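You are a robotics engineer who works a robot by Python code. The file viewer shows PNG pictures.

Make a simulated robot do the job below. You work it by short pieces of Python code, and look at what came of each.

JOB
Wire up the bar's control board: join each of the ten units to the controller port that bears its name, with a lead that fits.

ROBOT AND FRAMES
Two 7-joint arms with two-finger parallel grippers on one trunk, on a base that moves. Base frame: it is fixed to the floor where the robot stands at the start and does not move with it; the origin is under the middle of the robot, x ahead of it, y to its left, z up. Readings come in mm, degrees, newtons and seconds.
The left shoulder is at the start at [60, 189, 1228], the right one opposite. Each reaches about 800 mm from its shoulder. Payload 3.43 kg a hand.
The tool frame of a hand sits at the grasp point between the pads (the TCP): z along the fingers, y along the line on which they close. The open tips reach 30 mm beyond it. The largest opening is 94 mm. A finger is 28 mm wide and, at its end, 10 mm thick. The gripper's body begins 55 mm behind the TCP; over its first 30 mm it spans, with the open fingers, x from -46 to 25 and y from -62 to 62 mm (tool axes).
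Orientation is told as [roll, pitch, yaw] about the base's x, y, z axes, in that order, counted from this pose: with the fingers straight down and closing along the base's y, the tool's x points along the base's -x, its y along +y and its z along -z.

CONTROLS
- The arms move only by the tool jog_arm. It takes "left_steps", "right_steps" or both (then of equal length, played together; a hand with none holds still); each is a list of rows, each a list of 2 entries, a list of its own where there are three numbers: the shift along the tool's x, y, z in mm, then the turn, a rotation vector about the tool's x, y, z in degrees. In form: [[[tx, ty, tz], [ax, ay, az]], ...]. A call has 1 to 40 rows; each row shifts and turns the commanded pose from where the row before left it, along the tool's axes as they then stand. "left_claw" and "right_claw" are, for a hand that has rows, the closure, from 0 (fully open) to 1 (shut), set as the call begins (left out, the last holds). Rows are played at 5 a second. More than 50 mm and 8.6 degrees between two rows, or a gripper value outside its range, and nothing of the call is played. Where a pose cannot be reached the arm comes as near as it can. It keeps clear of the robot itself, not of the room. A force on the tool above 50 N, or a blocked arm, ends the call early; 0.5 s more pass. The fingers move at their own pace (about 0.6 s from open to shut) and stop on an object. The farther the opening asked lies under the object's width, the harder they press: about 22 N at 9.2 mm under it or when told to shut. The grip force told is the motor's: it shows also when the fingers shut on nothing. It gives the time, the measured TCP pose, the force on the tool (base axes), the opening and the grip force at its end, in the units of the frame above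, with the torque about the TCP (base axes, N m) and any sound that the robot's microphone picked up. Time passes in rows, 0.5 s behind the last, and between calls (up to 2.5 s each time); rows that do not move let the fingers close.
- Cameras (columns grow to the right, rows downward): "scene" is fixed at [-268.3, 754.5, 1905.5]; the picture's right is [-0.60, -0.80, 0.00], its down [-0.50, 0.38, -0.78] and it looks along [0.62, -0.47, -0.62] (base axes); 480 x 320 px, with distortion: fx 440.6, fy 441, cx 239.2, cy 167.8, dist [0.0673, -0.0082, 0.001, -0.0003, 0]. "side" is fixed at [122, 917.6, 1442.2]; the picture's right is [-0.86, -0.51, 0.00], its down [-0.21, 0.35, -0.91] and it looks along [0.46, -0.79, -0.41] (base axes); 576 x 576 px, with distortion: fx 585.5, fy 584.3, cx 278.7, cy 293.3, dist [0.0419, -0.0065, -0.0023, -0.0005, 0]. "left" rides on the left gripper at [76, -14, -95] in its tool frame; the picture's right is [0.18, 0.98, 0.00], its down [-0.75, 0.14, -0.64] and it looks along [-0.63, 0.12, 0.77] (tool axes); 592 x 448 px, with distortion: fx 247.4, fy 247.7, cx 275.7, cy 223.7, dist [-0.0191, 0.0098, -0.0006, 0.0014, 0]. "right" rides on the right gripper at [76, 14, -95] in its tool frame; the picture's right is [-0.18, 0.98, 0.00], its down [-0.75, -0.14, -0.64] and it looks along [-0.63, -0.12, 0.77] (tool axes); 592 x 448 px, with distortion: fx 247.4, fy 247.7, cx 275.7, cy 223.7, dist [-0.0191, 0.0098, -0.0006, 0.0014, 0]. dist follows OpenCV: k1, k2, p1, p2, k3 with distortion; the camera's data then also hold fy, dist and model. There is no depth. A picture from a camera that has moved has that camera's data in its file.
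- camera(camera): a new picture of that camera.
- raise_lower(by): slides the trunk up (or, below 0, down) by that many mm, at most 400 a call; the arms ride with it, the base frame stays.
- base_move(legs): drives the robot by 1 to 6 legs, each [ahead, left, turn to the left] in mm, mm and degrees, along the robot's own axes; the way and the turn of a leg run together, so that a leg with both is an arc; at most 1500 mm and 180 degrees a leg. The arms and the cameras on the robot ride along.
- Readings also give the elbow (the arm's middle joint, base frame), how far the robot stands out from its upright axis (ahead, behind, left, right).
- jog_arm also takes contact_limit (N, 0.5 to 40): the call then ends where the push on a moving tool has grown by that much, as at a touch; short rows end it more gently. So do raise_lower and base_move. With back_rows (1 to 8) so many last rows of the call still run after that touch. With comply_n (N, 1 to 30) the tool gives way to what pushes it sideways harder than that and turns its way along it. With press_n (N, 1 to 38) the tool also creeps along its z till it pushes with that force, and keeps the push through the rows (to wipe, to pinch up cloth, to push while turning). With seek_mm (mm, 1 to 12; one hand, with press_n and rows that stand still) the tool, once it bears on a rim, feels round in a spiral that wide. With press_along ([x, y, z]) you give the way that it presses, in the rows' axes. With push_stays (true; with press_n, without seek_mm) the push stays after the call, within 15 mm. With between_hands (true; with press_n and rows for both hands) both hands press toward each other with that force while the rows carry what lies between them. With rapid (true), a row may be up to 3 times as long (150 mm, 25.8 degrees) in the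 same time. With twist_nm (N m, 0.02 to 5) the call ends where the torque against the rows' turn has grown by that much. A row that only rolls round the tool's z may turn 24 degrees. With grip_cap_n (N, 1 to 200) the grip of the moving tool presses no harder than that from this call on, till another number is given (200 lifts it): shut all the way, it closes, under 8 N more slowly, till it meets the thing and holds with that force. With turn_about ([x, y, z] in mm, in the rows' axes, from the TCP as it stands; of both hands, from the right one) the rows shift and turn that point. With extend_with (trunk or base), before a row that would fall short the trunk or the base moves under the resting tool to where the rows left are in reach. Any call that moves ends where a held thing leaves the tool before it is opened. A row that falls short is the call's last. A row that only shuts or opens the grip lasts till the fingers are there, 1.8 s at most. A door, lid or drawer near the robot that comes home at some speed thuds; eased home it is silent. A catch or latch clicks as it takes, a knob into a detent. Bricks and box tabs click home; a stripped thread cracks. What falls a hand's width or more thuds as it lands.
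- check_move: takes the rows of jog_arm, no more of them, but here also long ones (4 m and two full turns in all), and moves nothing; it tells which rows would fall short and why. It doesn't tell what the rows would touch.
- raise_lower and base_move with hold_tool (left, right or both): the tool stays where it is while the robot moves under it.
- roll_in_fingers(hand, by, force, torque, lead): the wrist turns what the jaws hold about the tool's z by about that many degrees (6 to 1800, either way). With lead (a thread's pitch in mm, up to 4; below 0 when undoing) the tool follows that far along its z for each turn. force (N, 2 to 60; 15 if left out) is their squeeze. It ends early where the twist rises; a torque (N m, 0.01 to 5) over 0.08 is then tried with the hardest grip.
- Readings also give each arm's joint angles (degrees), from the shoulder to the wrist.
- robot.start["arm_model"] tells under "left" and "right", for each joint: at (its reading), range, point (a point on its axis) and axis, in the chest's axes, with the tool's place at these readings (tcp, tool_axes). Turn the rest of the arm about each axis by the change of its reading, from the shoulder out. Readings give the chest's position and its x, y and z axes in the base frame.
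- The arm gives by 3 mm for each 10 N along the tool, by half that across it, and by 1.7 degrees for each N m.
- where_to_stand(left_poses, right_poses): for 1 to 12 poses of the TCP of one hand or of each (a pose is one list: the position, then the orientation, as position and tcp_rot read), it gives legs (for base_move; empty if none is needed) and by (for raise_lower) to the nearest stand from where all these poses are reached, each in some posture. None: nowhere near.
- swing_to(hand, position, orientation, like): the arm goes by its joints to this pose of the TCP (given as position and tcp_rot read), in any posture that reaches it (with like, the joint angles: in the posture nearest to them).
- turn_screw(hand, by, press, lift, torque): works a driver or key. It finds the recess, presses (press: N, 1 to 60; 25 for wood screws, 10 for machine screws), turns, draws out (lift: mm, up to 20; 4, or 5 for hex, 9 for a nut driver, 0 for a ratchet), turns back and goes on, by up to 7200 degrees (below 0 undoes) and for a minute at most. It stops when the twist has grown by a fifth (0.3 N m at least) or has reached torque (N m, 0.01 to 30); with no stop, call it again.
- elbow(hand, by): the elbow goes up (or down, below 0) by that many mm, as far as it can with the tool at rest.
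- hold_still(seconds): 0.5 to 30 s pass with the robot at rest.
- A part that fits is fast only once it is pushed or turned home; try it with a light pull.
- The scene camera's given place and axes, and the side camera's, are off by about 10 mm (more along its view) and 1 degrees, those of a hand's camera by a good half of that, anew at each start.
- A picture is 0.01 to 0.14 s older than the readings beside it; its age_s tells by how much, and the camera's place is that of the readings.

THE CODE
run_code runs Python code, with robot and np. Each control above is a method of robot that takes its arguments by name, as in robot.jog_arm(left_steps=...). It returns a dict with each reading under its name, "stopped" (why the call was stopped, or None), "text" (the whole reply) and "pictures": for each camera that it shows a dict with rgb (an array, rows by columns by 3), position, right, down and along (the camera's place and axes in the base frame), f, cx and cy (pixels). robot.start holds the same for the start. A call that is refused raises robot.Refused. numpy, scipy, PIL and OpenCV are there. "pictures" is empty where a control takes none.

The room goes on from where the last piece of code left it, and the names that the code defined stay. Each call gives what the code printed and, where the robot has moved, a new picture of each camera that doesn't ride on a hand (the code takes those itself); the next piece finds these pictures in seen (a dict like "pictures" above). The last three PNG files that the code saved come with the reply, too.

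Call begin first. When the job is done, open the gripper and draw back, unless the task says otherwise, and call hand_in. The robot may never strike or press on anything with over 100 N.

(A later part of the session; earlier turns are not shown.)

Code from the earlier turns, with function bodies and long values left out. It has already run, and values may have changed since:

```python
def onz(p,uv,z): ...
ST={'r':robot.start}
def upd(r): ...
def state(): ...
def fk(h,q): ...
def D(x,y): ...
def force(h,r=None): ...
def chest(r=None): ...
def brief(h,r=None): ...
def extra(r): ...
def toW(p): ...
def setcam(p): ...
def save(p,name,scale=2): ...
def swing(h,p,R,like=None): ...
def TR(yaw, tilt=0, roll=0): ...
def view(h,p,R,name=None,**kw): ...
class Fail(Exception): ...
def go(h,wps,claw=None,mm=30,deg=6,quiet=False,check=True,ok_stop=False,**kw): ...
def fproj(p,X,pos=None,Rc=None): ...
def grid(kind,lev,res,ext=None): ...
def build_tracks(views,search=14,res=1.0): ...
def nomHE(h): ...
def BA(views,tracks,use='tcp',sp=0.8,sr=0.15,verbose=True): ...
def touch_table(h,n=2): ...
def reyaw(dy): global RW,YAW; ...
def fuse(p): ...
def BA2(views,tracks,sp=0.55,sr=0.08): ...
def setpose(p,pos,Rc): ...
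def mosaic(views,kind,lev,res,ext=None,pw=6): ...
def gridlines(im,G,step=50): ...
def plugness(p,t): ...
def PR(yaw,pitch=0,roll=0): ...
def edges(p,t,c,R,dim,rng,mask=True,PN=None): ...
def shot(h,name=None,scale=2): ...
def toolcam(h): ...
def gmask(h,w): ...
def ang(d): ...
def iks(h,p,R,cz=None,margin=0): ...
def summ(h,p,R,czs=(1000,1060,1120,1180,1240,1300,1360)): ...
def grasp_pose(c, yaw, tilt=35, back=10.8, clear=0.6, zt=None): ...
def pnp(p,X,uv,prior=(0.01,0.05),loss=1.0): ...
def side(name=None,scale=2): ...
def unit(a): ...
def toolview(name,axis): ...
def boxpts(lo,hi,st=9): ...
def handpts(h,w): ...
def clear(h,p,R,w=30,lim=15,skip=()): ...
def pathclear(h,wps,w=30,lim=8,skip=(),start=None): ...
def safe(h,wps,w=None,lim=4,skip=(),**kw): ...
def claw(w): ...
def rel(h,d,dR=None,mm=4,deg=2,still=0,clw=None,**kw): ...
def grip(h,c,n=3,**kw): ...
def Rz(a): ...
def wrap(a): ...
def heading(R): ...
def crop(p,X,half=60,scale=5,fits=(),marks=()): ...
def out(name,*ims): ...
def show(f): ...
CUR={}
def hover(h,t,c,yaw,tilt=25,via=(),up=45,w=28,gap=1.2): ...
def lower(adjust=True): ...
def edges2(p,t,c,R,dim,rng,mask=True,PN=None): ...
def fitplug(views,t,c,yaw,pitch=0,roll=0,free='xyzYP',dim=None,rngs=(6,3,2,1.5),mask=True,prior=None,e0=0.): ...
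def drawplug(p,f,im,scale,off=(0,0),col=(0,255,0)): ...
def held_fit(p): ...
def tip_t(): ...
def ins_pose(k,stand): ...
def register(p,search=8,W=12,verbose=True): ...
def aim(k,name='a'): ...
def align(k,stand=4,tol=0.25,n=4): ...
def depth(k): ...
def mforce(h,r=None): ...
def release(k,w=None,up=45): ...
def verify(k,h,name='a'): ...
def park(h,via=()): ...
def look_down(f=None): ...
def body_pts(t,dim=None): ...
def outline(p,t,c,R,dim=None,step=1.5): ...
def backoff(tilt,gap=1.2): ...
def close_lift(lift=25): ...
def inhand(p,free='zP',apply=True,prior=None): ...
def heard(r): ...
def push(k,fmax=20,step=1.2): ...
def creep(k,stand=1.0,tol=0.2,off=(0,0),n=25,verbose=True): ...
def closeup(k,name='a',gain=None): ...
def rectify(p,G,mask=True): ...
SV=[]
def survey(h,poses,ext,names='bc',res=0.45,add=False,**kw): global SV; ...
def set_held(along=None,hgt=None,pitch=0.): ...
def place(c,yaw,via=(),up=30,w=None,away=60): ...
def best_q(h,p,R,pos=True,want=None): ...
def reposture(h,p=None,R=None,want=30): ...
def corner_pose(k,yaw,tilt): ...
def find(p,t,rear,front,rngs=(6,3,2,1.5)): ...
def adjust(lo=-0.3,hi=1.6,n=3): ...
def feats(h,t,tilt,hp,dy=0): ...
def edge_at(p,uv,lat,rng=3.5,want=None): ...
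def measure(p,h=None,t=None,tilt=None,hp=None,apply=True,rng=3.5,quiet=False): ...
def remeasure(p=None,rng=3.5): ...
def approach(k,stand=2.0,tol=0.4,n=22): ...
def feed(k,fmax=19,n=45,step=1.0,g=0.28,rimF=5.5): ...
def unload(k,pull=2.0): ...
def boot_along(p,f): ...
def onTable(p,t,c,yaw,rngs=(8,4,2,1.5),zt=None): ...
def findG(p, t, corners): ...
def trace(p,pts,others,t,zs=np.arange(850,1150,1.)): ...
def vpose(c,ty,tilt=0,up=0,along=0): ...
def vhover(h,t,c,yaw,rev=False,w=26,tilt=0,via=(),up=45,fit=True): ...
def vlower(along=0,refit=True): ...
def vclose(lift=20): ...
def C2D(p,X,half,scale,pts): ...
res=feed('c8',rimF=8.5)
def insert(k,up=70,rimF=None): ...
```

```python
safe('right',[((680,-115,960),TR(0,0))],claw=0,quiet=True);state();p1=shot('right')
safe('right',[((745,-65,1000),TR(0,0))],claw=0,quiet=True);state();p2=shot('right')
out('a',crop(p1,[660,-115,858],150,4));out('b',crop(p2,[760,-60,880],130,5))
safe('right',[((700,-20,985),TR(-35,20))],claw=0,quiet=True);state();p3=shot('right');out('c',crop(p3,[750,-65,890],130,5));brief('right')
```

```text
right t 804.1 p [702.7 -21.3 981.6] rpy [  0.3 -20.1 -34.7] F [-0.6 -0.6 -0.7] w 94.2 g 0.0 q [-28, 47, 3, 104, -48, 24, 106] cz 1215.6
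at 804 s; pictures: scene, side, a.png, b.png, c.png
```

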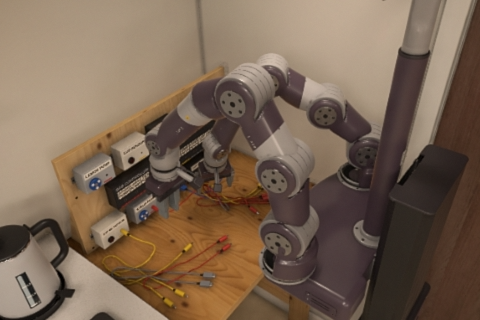

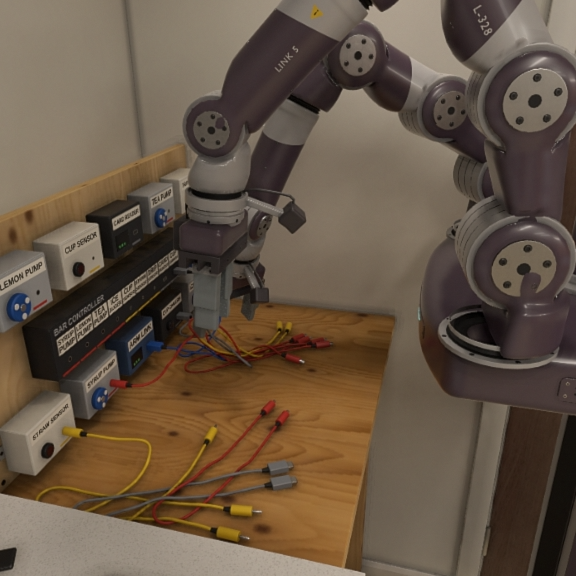

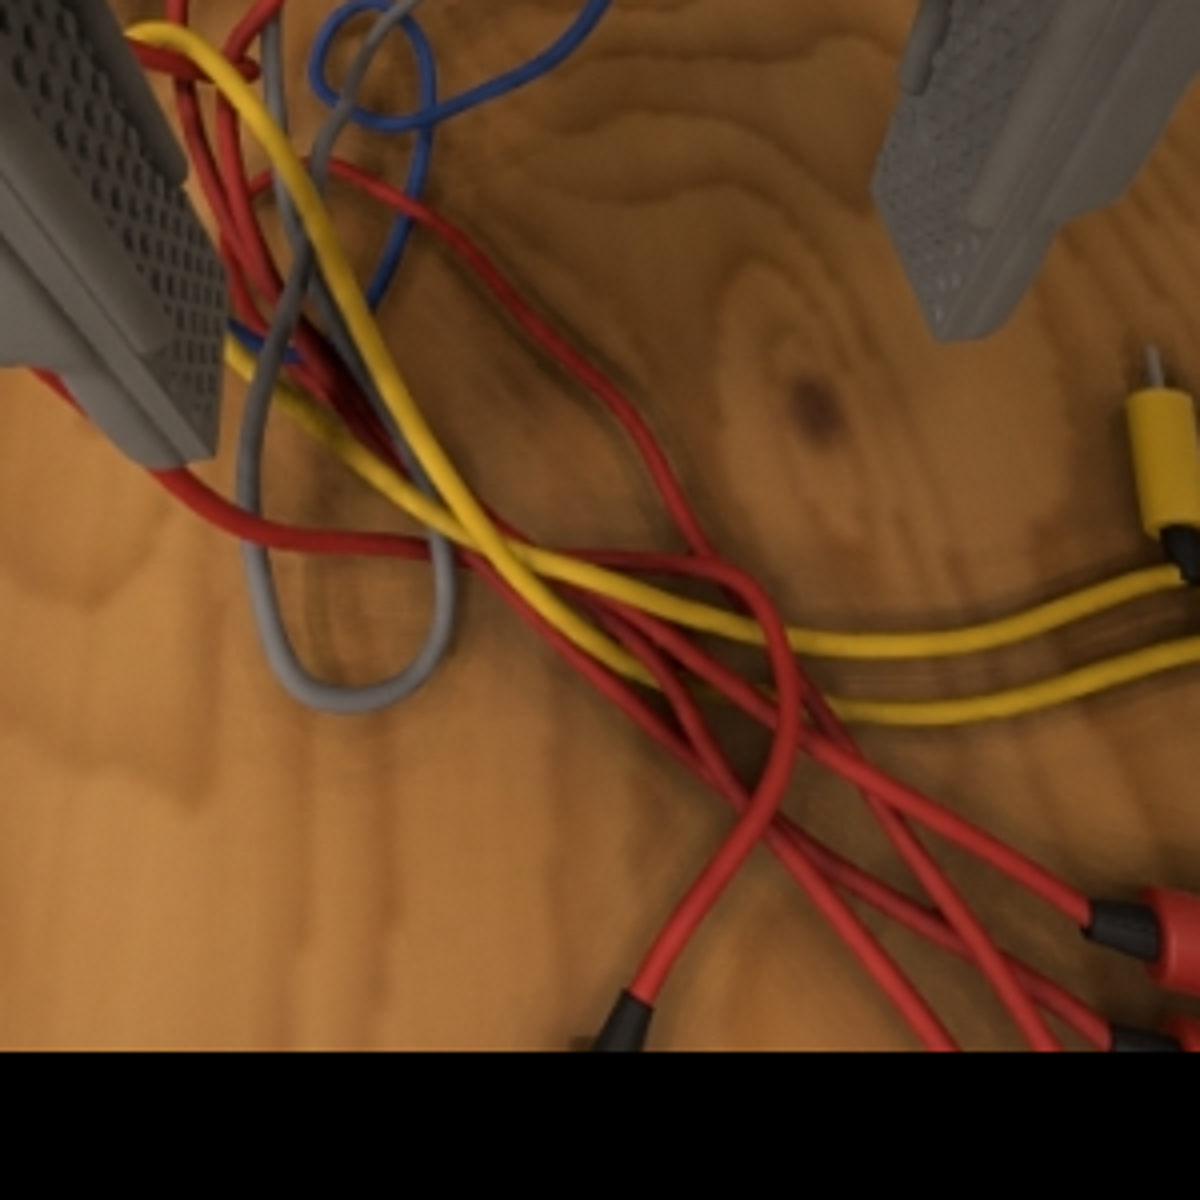

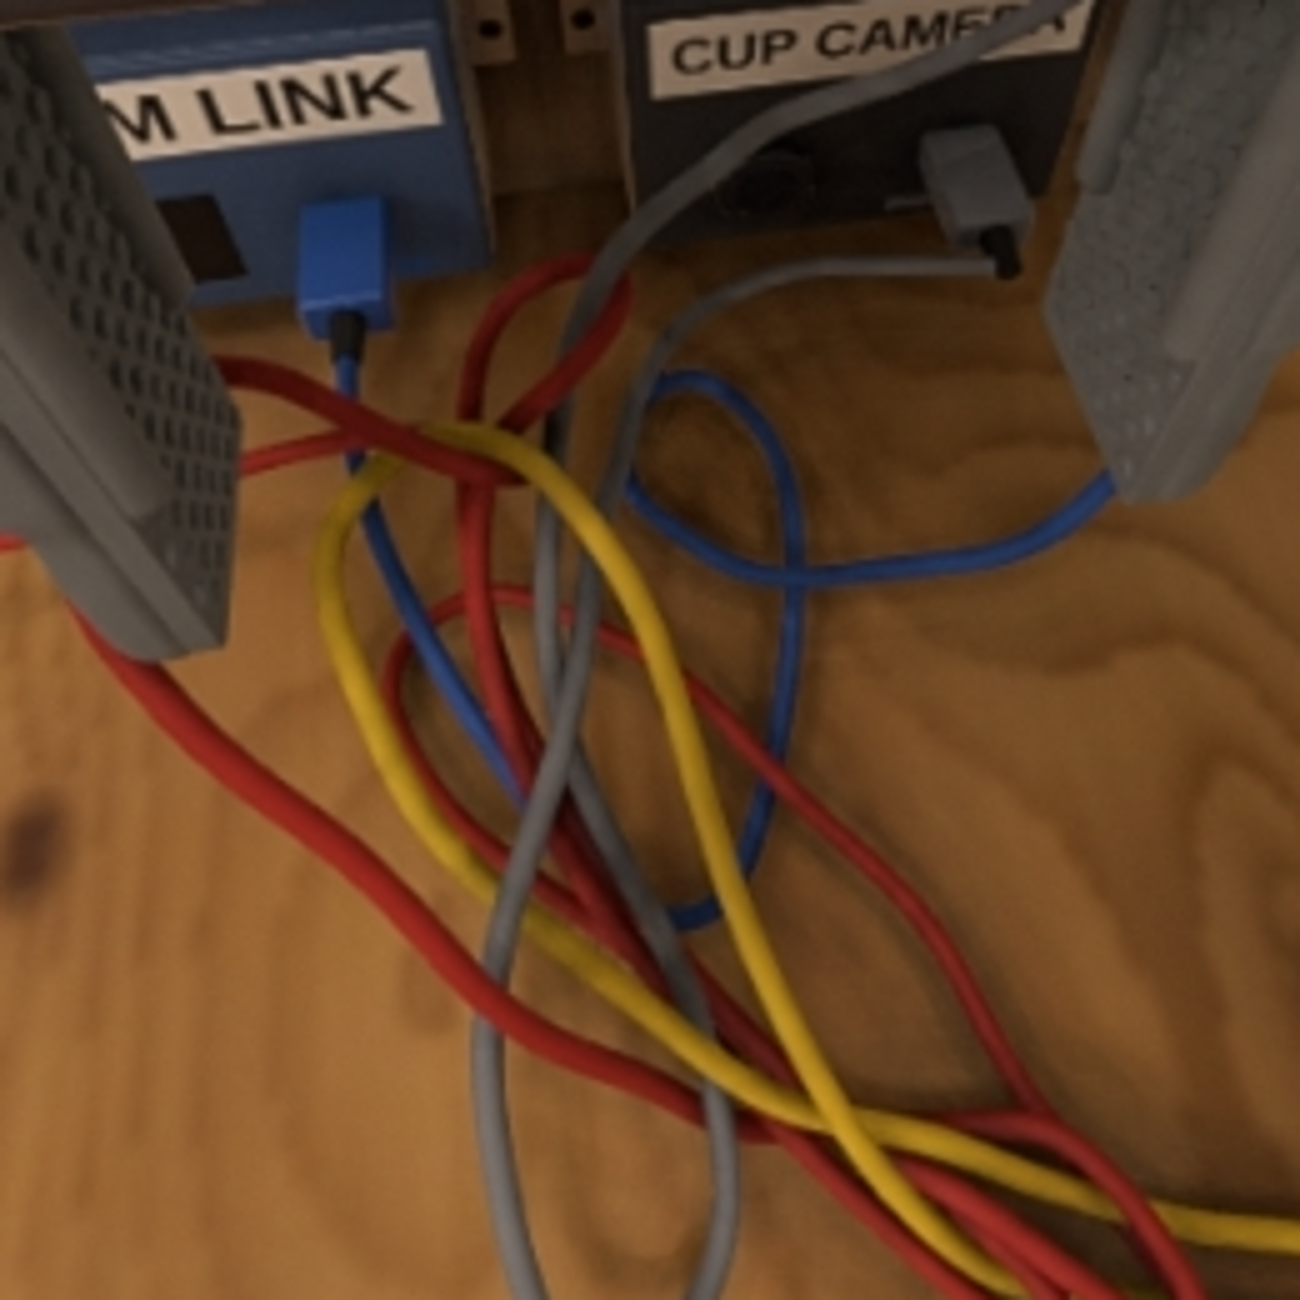

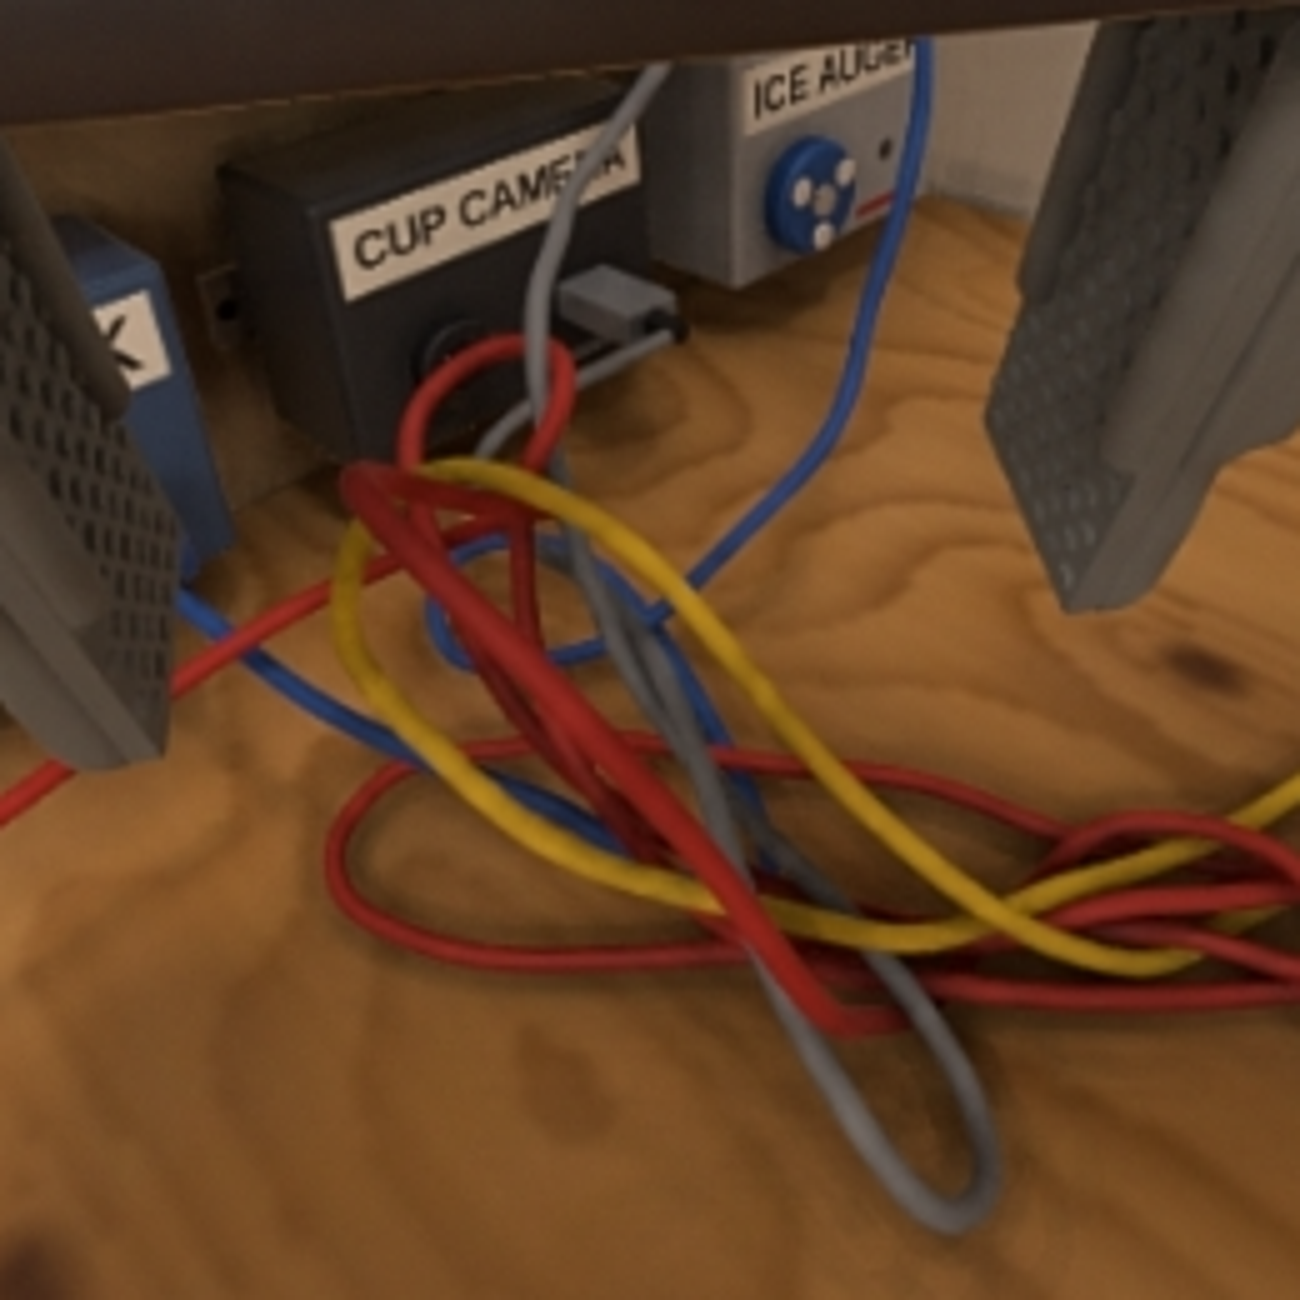

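```python
f=vhover('right','R',(585,-97),143,rev=True,w=24,via=[((620,-60,1000),TR(-30,5))]);print(ST['r']['right_joint angles'])
gp,gR=vpose((738,-208),125);print(summ('right',gp,gR,(1180,1220,1260)),clear('right',gp,gR,24))
```

```text
clear [(1.1, 'finger', 'table')]
right t 806.1 p [584.2 -96.8 925.9] rpy [ -0.4  -0.2 -37.2] F [ 0.2 -0.4  0.4] w 23.6 g 0.2 q [-14, 45, 8, 123, -5, 5, 57] cz 1215.5 
no fit
[-14.4, 44.5, 7.7, 123.1, -5.6, 4.8, 57.0]
 | 1180: q6 29..50 q5 0 q7 -129 | 1220: q6 26..50 q5 0 q7 -129 | 1260: q6 25..47 q5 0 q7 -129 [(0.1, 'finger', 'table')]
at 807 s; pictures: scene, side, a.png, b.png
```

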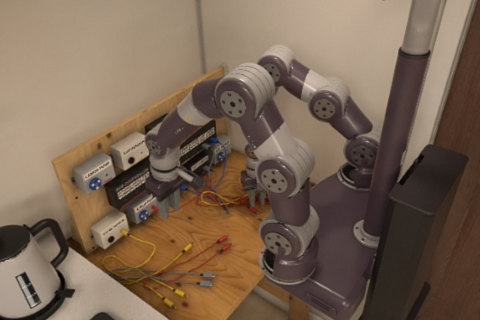

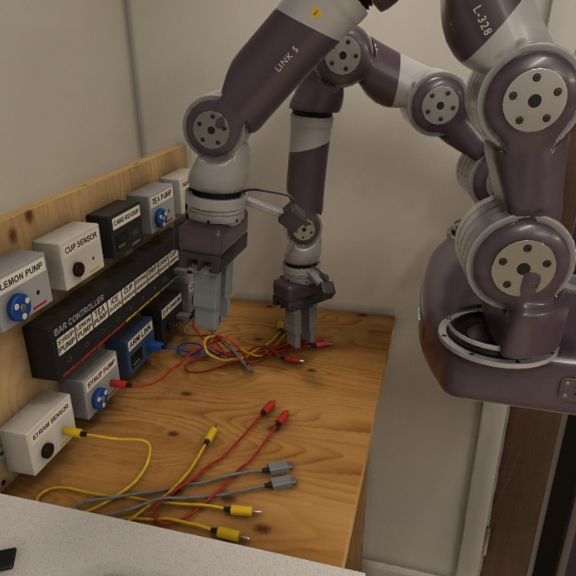

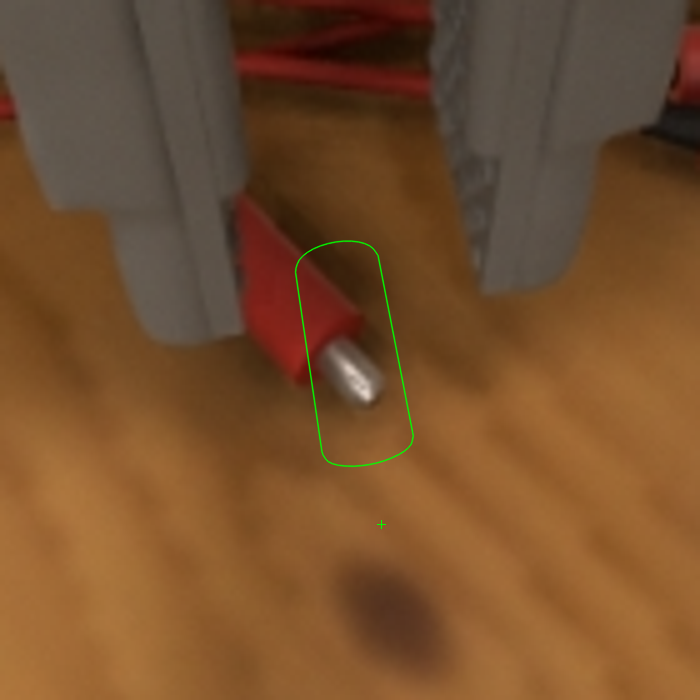

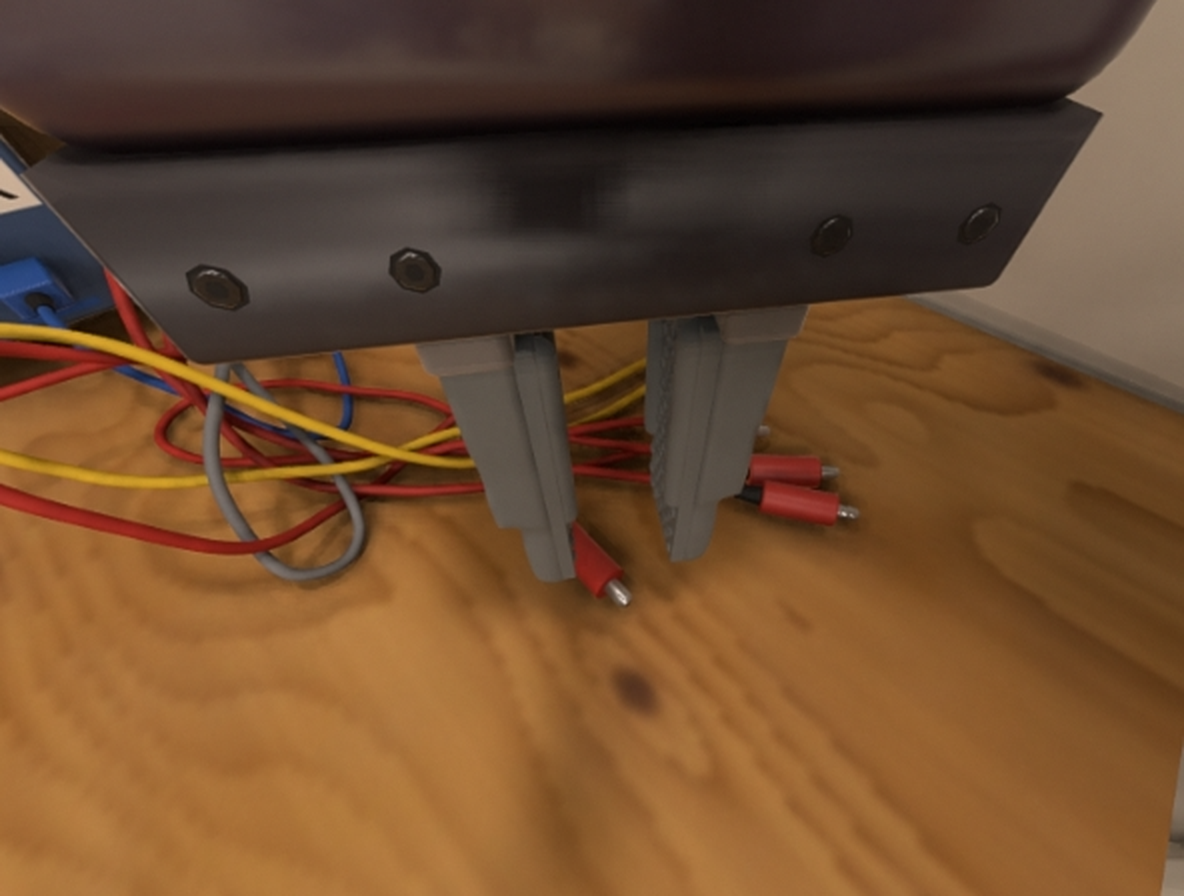

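```python
p=CUR['pic'];a=onz(p,D(608,582),856);b=onz(p,D(626,601),856);d=unit(b-a);c=a-14*d;y=np.degrees(np.arctan2(d[1],d[0]));print(c,y)
f=vhover('right','R',c,y,rev=True,w=24,up=55)
```

```text
[601.97 -96.11 856.  ] 175.6494302152007
clear [(1.1, 'finger', 'table')]
right t 808.1 p [600.4 -96.6 935. ] rpy [ 0.2  0.1 -4.6] F [ 0.3 -0.3 -0.3] w 23.6 g 0.0 q [-13, 44, 6, 121, 1, 8, 16] cz 1215.5 
c [600.4 -96.6 856.2] yaw 177.1 pitch 0.0 rms 0.53 n [(357, 0.79)]
at 809 s; pictures: scene, side, a.png, b.png
```

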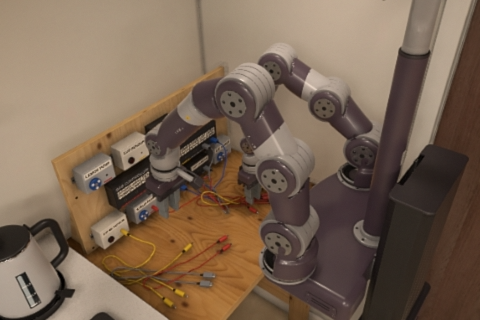

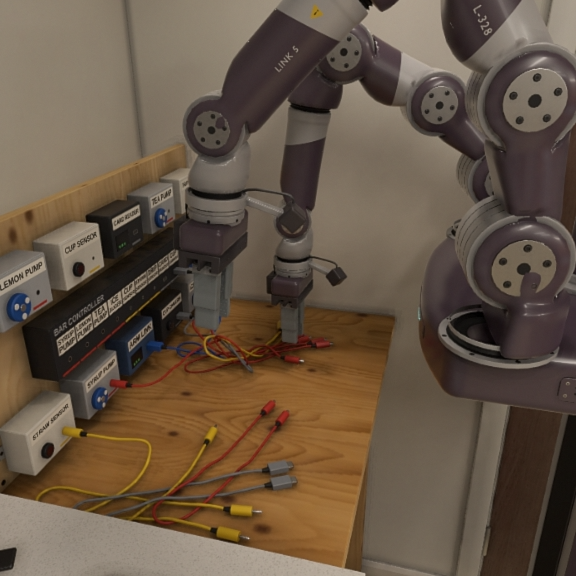

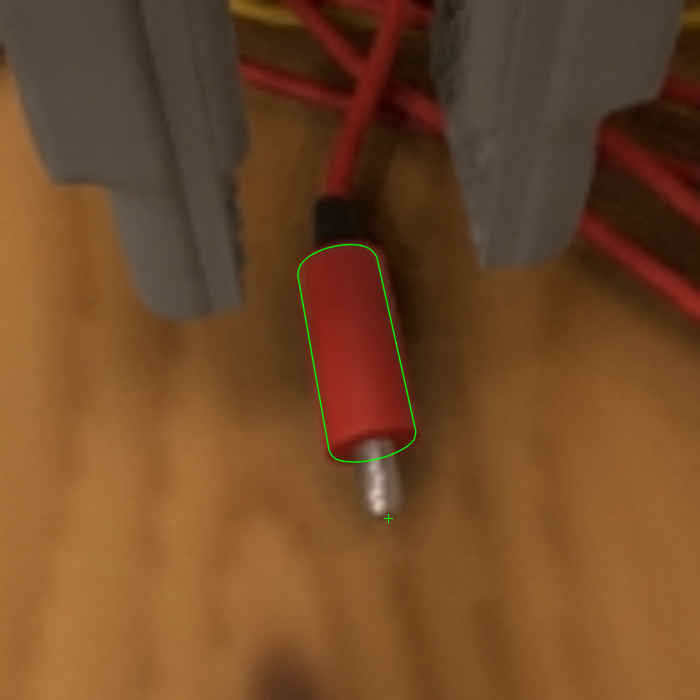

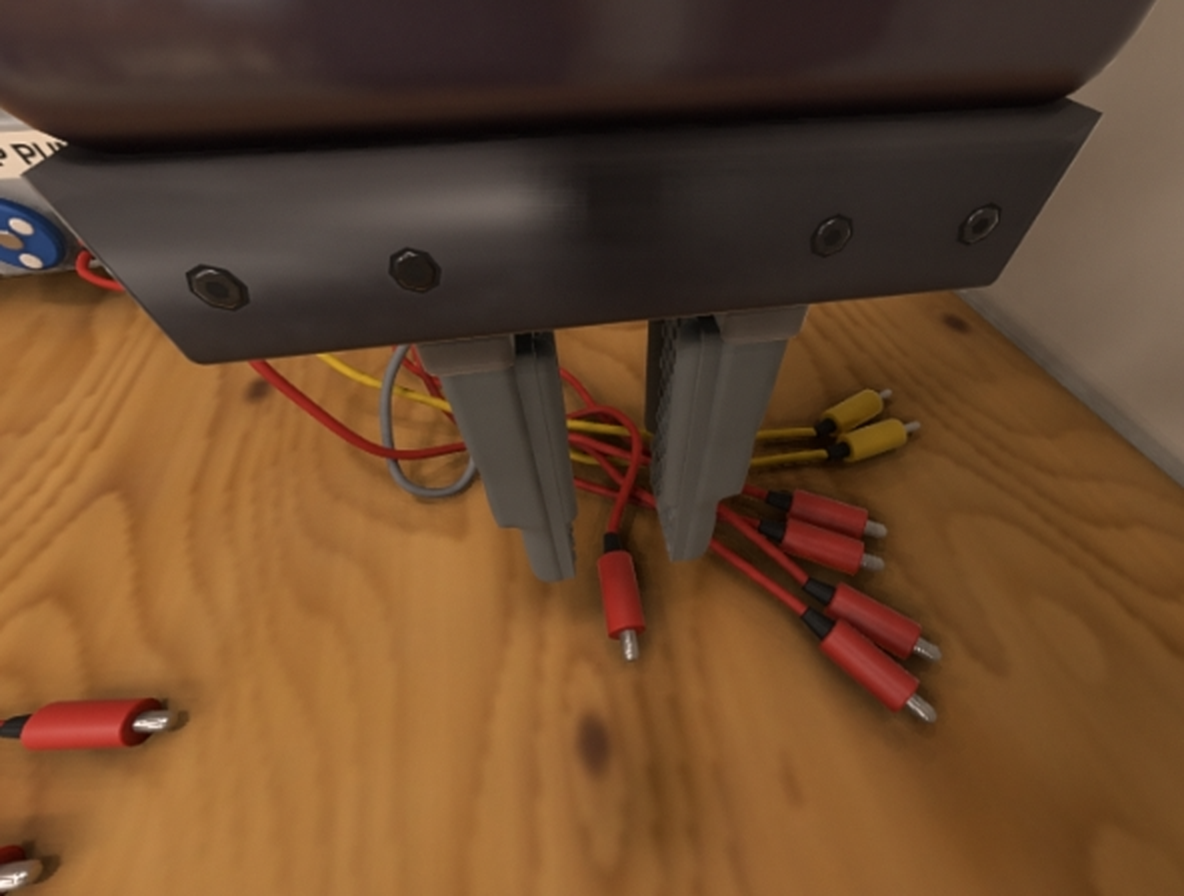

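```python
vlower(along=-2);vclose(20)
p=place([716,-196],-62,via=[((622,-165,935),TR(40,0)),((680,-205,930),TR(85,0))],up=25,w=22,away=70);brief('right')
```

```text
17 up c [600.2 -95.7 856.2] yaw 175.0 pitch 0.0 rms 0.67 n [(358, 0.84)]
right t 814.5 p [598.6 -98.  880.1] rpy [ 0.4  0.1 -2.8] F [-0.1 -0.6 -0.5] w 23.6 g 0.0 q [-13, 52, 12, 115, 10, 2, 6] cz 1215.5 STOP: stopped in row 9 (right hand): the force on the tool changed by as much as was asked; the commanded pose now lies on the row's line, as far along as the tool got
tip z [598.  -97.7   0.1]
right t 816.9 p [598.9 -98.2 880.5] rpy [ 0.3  0.1 -2.8] F [ 0.6  0.6 -0.2] w 11.8 g 22.0 q [-13, 52, 11, 115, 9, 2, 6] cz 1215.5 
right t 819.2 p [597.5 -97.  900.5] rpy [ 0.3  0.1 -2.8] F [-0.1  0.3  0. ] w 11.8 g 22.3 q [-13, 49, 9, 118, 5, 4, 11] cz 1215.5 
right t 830.6 p [ 718.2 -196.2  879.7] rpy [  0.4   0.2 118. ] F [-0.2 -0.   0.1] w 11.8 g 22.1 q [3, 63, 2, 91, -1, 24, -120] cz 1215.5 STOP: stopped in row 10 (right hand): the force on the tool changed by as much as was asked; the commanded pose now lies on the row's line, as far along as the tool got
right t 835.7 p [ 717.8 -195.2  950.7] rpy [  0.5   0.2 118. ] F [ 0.3 -0.6  0.2] w 21.8 g 0.3 q [3, 53, 1, 96, -1, 30, -120] cz 1215.5
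at 836 s; pictures: scene, side, a.png, c.png, b.png
```

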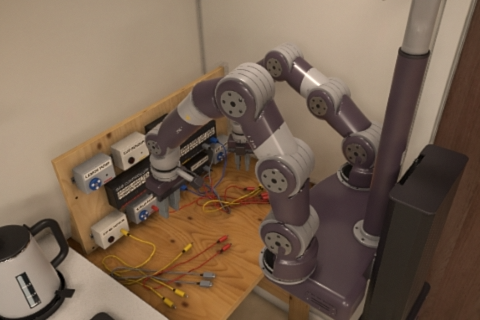

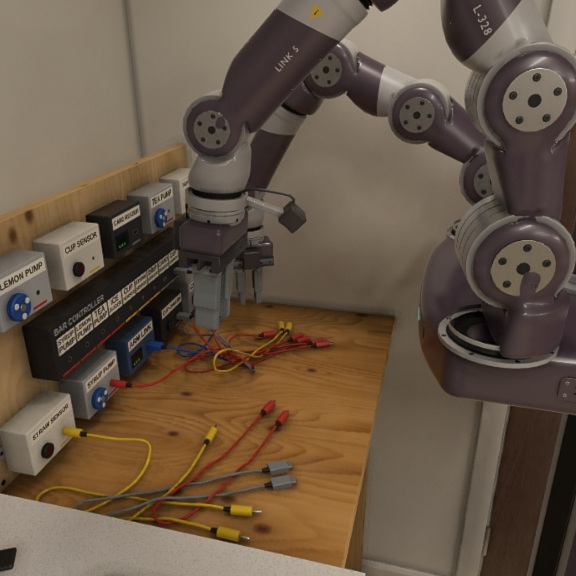

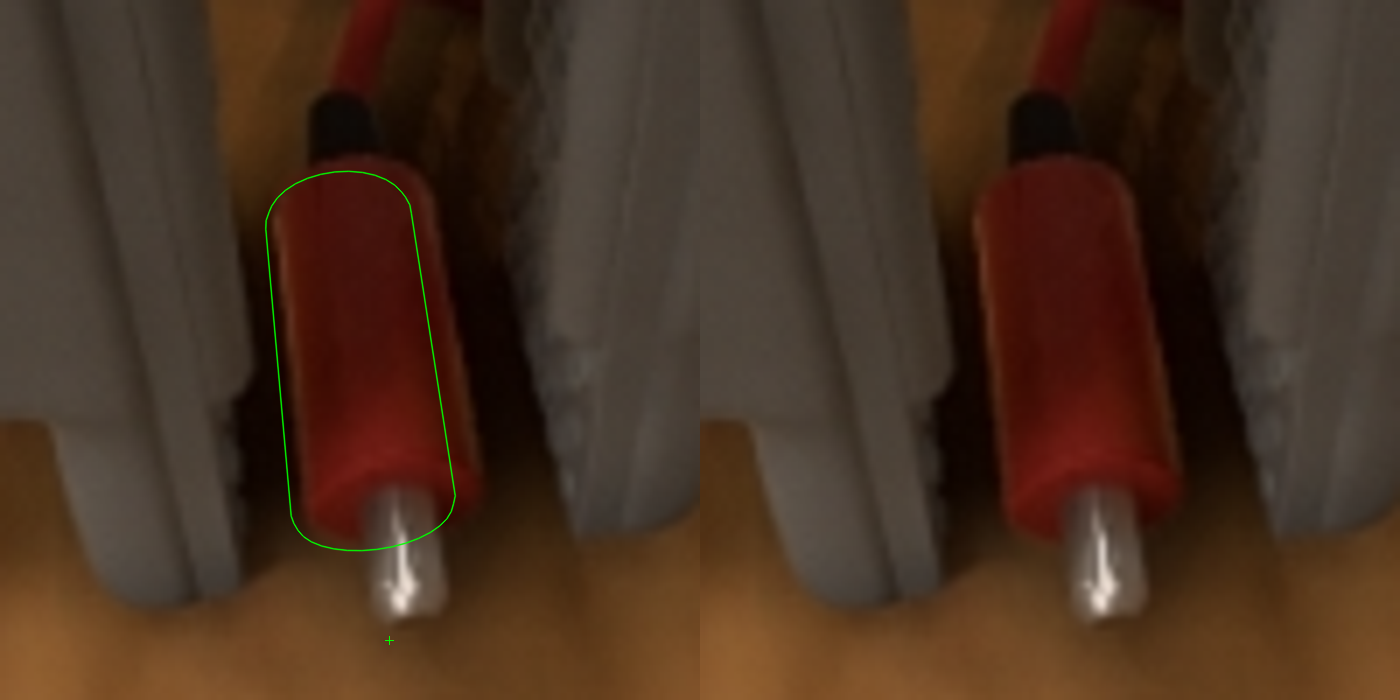

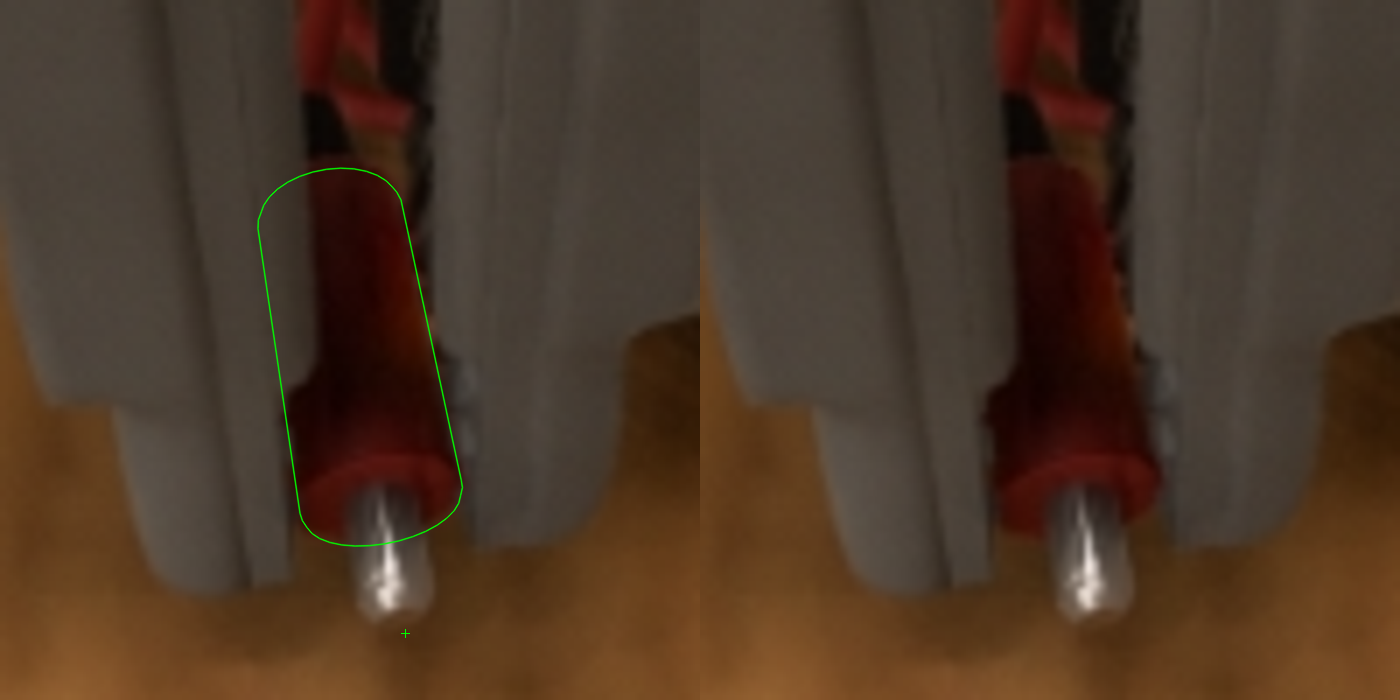

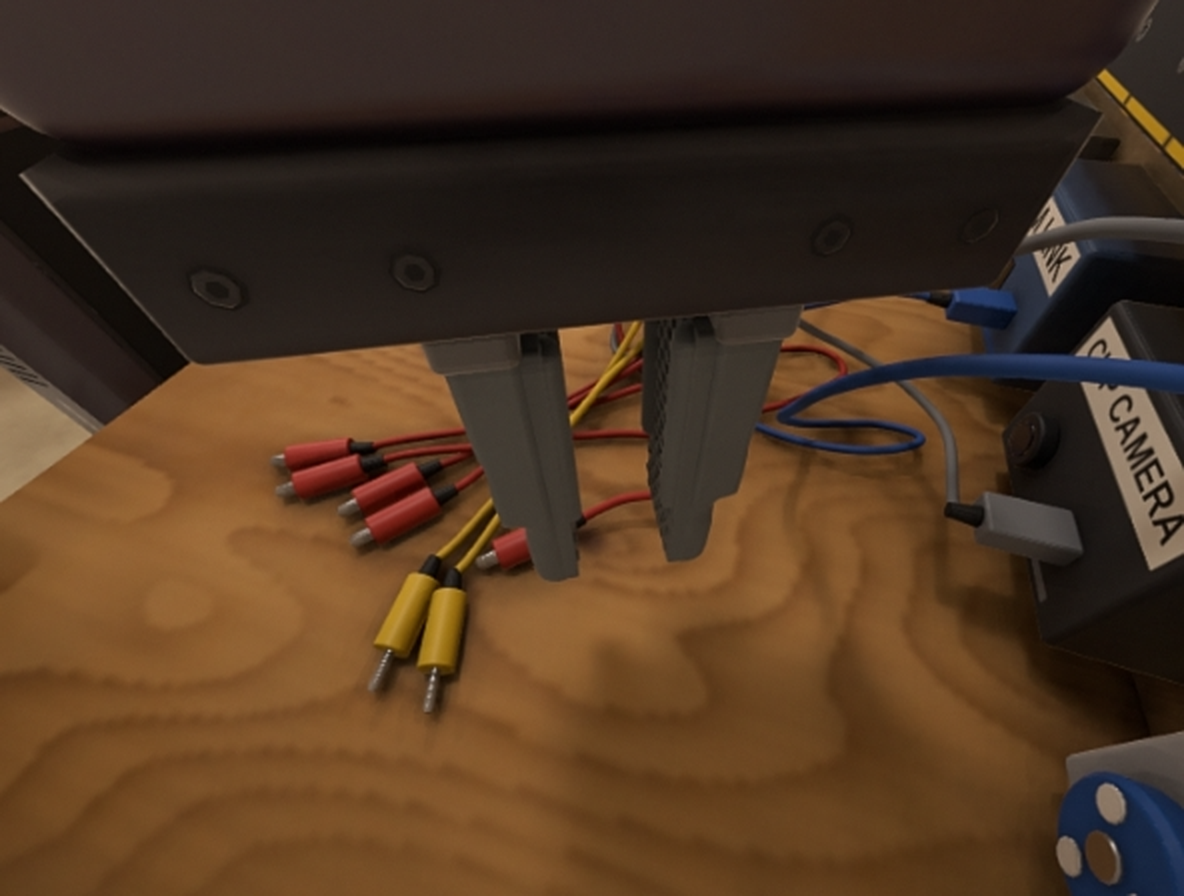

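```python
safe('right',[((700,-190,1030),TR(90,0)),((680,-150,1040),TR(0,0))],quiet=True)
survey('right',[((660,-130,1020),TR(0,0)),((700,-50,1030),TR(0,0)),((610,-70,1020),TR(0,0))],(480,870,-300,150),names='')
out('b',crop(SV[0],[680,-120,858],120,5));out('c',crop(SV[1],[730,-50,870],120,5))
```

```text
[362, 363, 364]
right t 845.2 p [ 609.6  -71.  1022.1] rpy [0.1 0.2 0.2] F [-0.  -0.5  0.4] w 94.0 g 0.1 q [-17, 29, 9, 118, 0, 25, 16] cz 1215.2
at 845 s; pictures: scene, side, a.png, b.png, c.png
```

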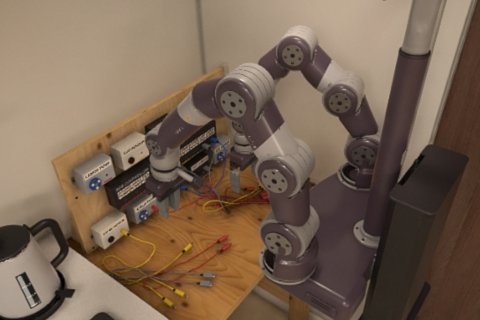

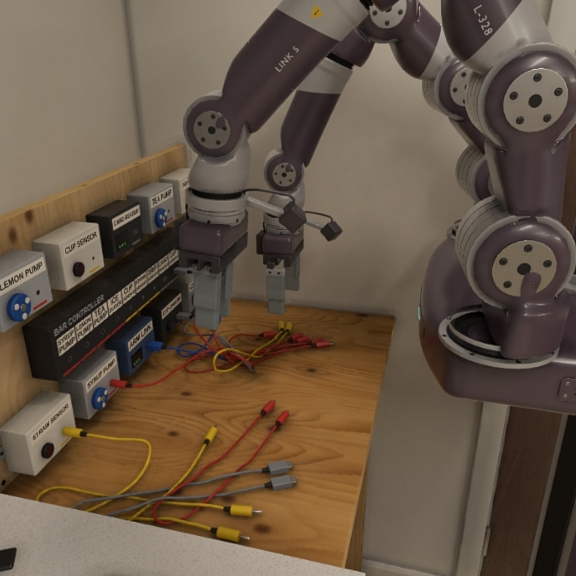

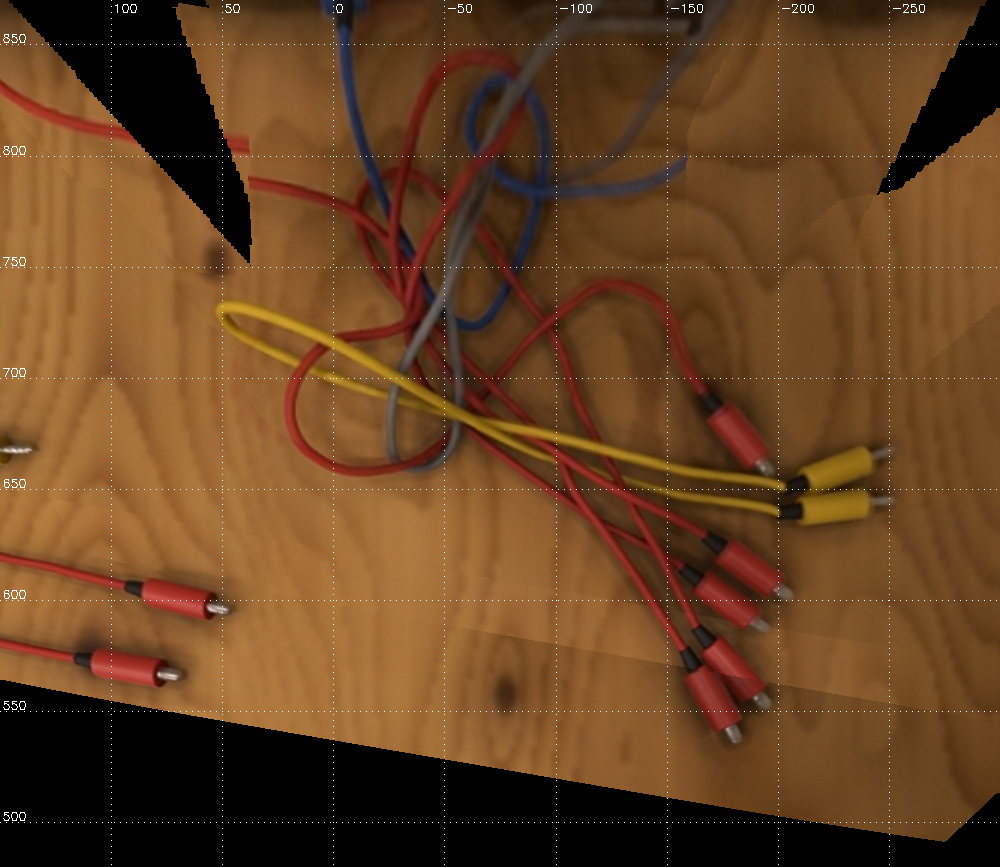

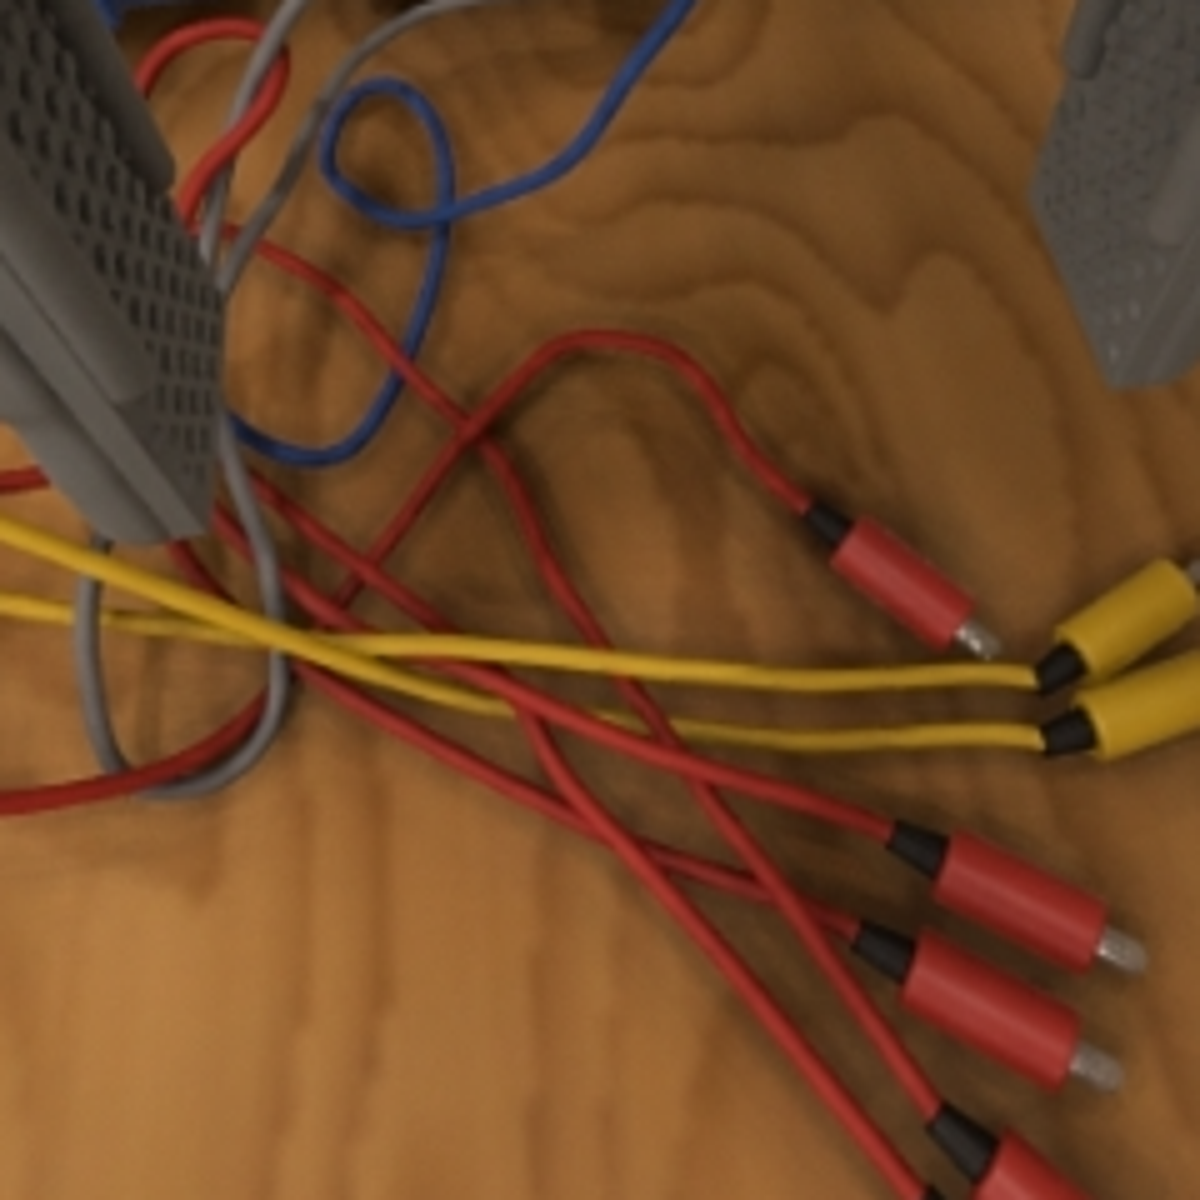

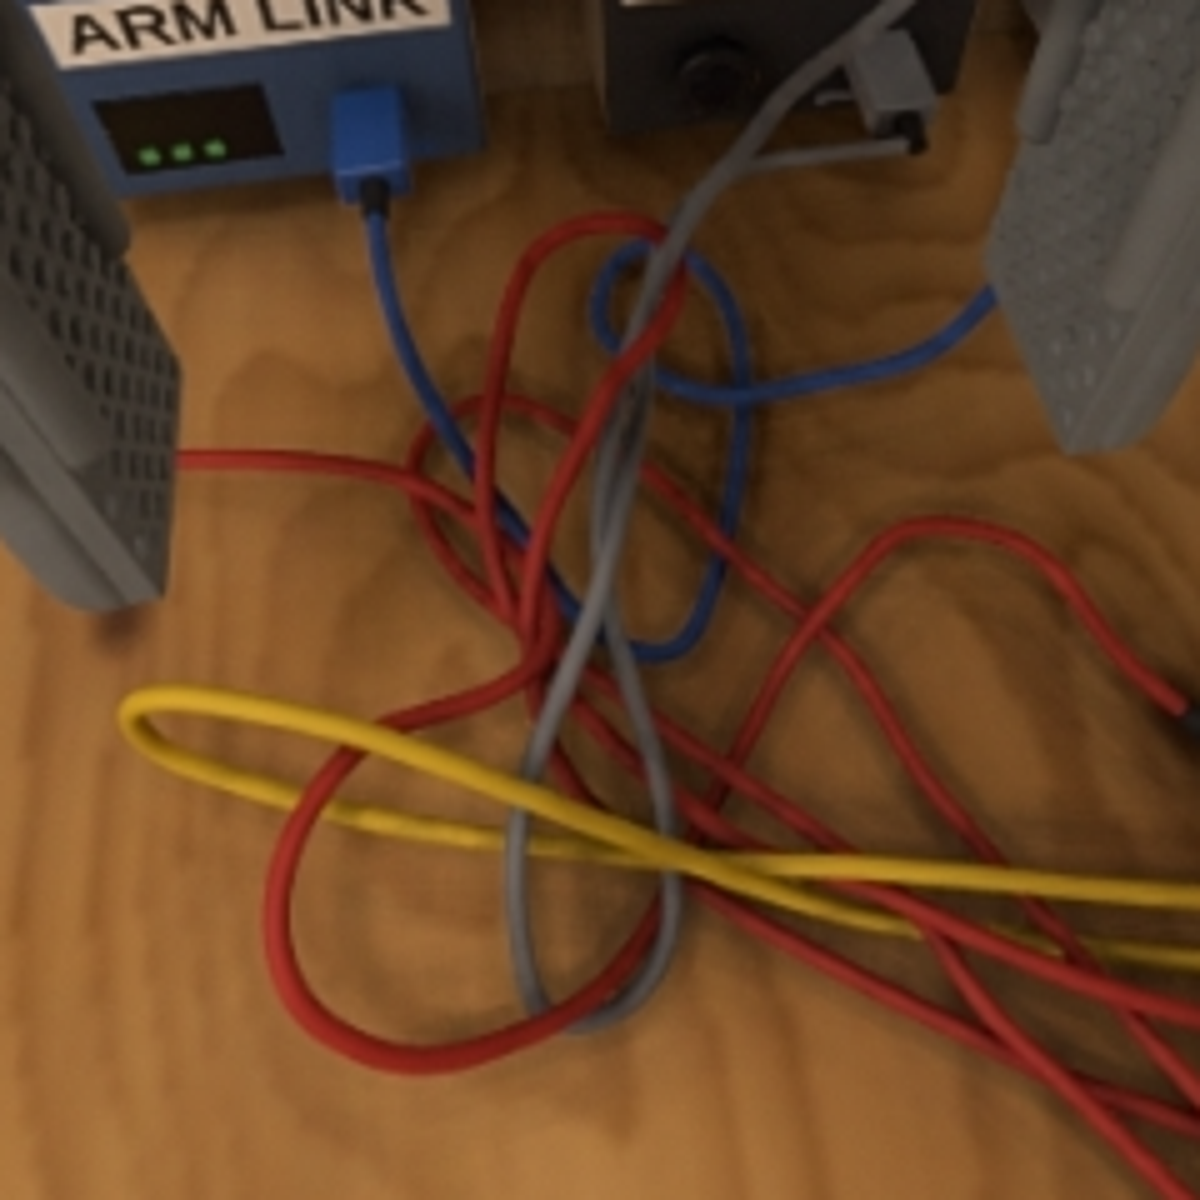

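```python
pts=C2D(SV[1],[730,-50,870],120,5,[(320,790),(278,920),(300,1000),(350,1042),(420,1060),(480,1052),(540,1030),(600,1000)])
trace(SV[1],[tuple(np.round(q,1)) for q in pts],[SV[0],SV[2]],'R',zs=np.arange(850,950,1.))
pts=C2D(SV[1],[730,-50,870],120,5,[(130,715),(300,718),(400,825)])
trace(SV[1],[tuple(np.round(q,1)) for q in pts],[SV[0],SV[2]],'Y',zs=np.arange(850,950,1.))
save(SV[2],'a');save(SV[0],'b')
```

```text
(np.float64(497.7), np.float64(675.7)) [691.   0. 909.] 1.8
(np.float64(480.9), np.float64(727.7)) [674.   7. 908.] 0.9
(np.float64(489.7), np.float64(759.7)) [664.   6. 899.] 1.4
(np.float64(509.7), np.float64(776.5)) [657.  -2. 898.] 1.9
(np.float64(537.7), np.float64(783.7)) [655. -10. 885.] 1.9
(np.float64(561.7), np.float64(780.5)) [655. -19. 878.] 1.9
(np.float64(585.7), np.float64(771.7)) [657. -28. 869.] 1.8
(np.float64(609.7), np.float64(759.7)) [661. -39. 863.] 1.6
(np.float64(421.7), np.float64(645.7)) [710.  33. 905.] 0.8
(np.float64(489.7), np.float64(646.9)) [700.   2. 917.] 0.6
(np.float64(529.7), np.float64(689.7)) [686. -11. 901.] 0.6
at 845 s; pictures: a.png, b.png
```

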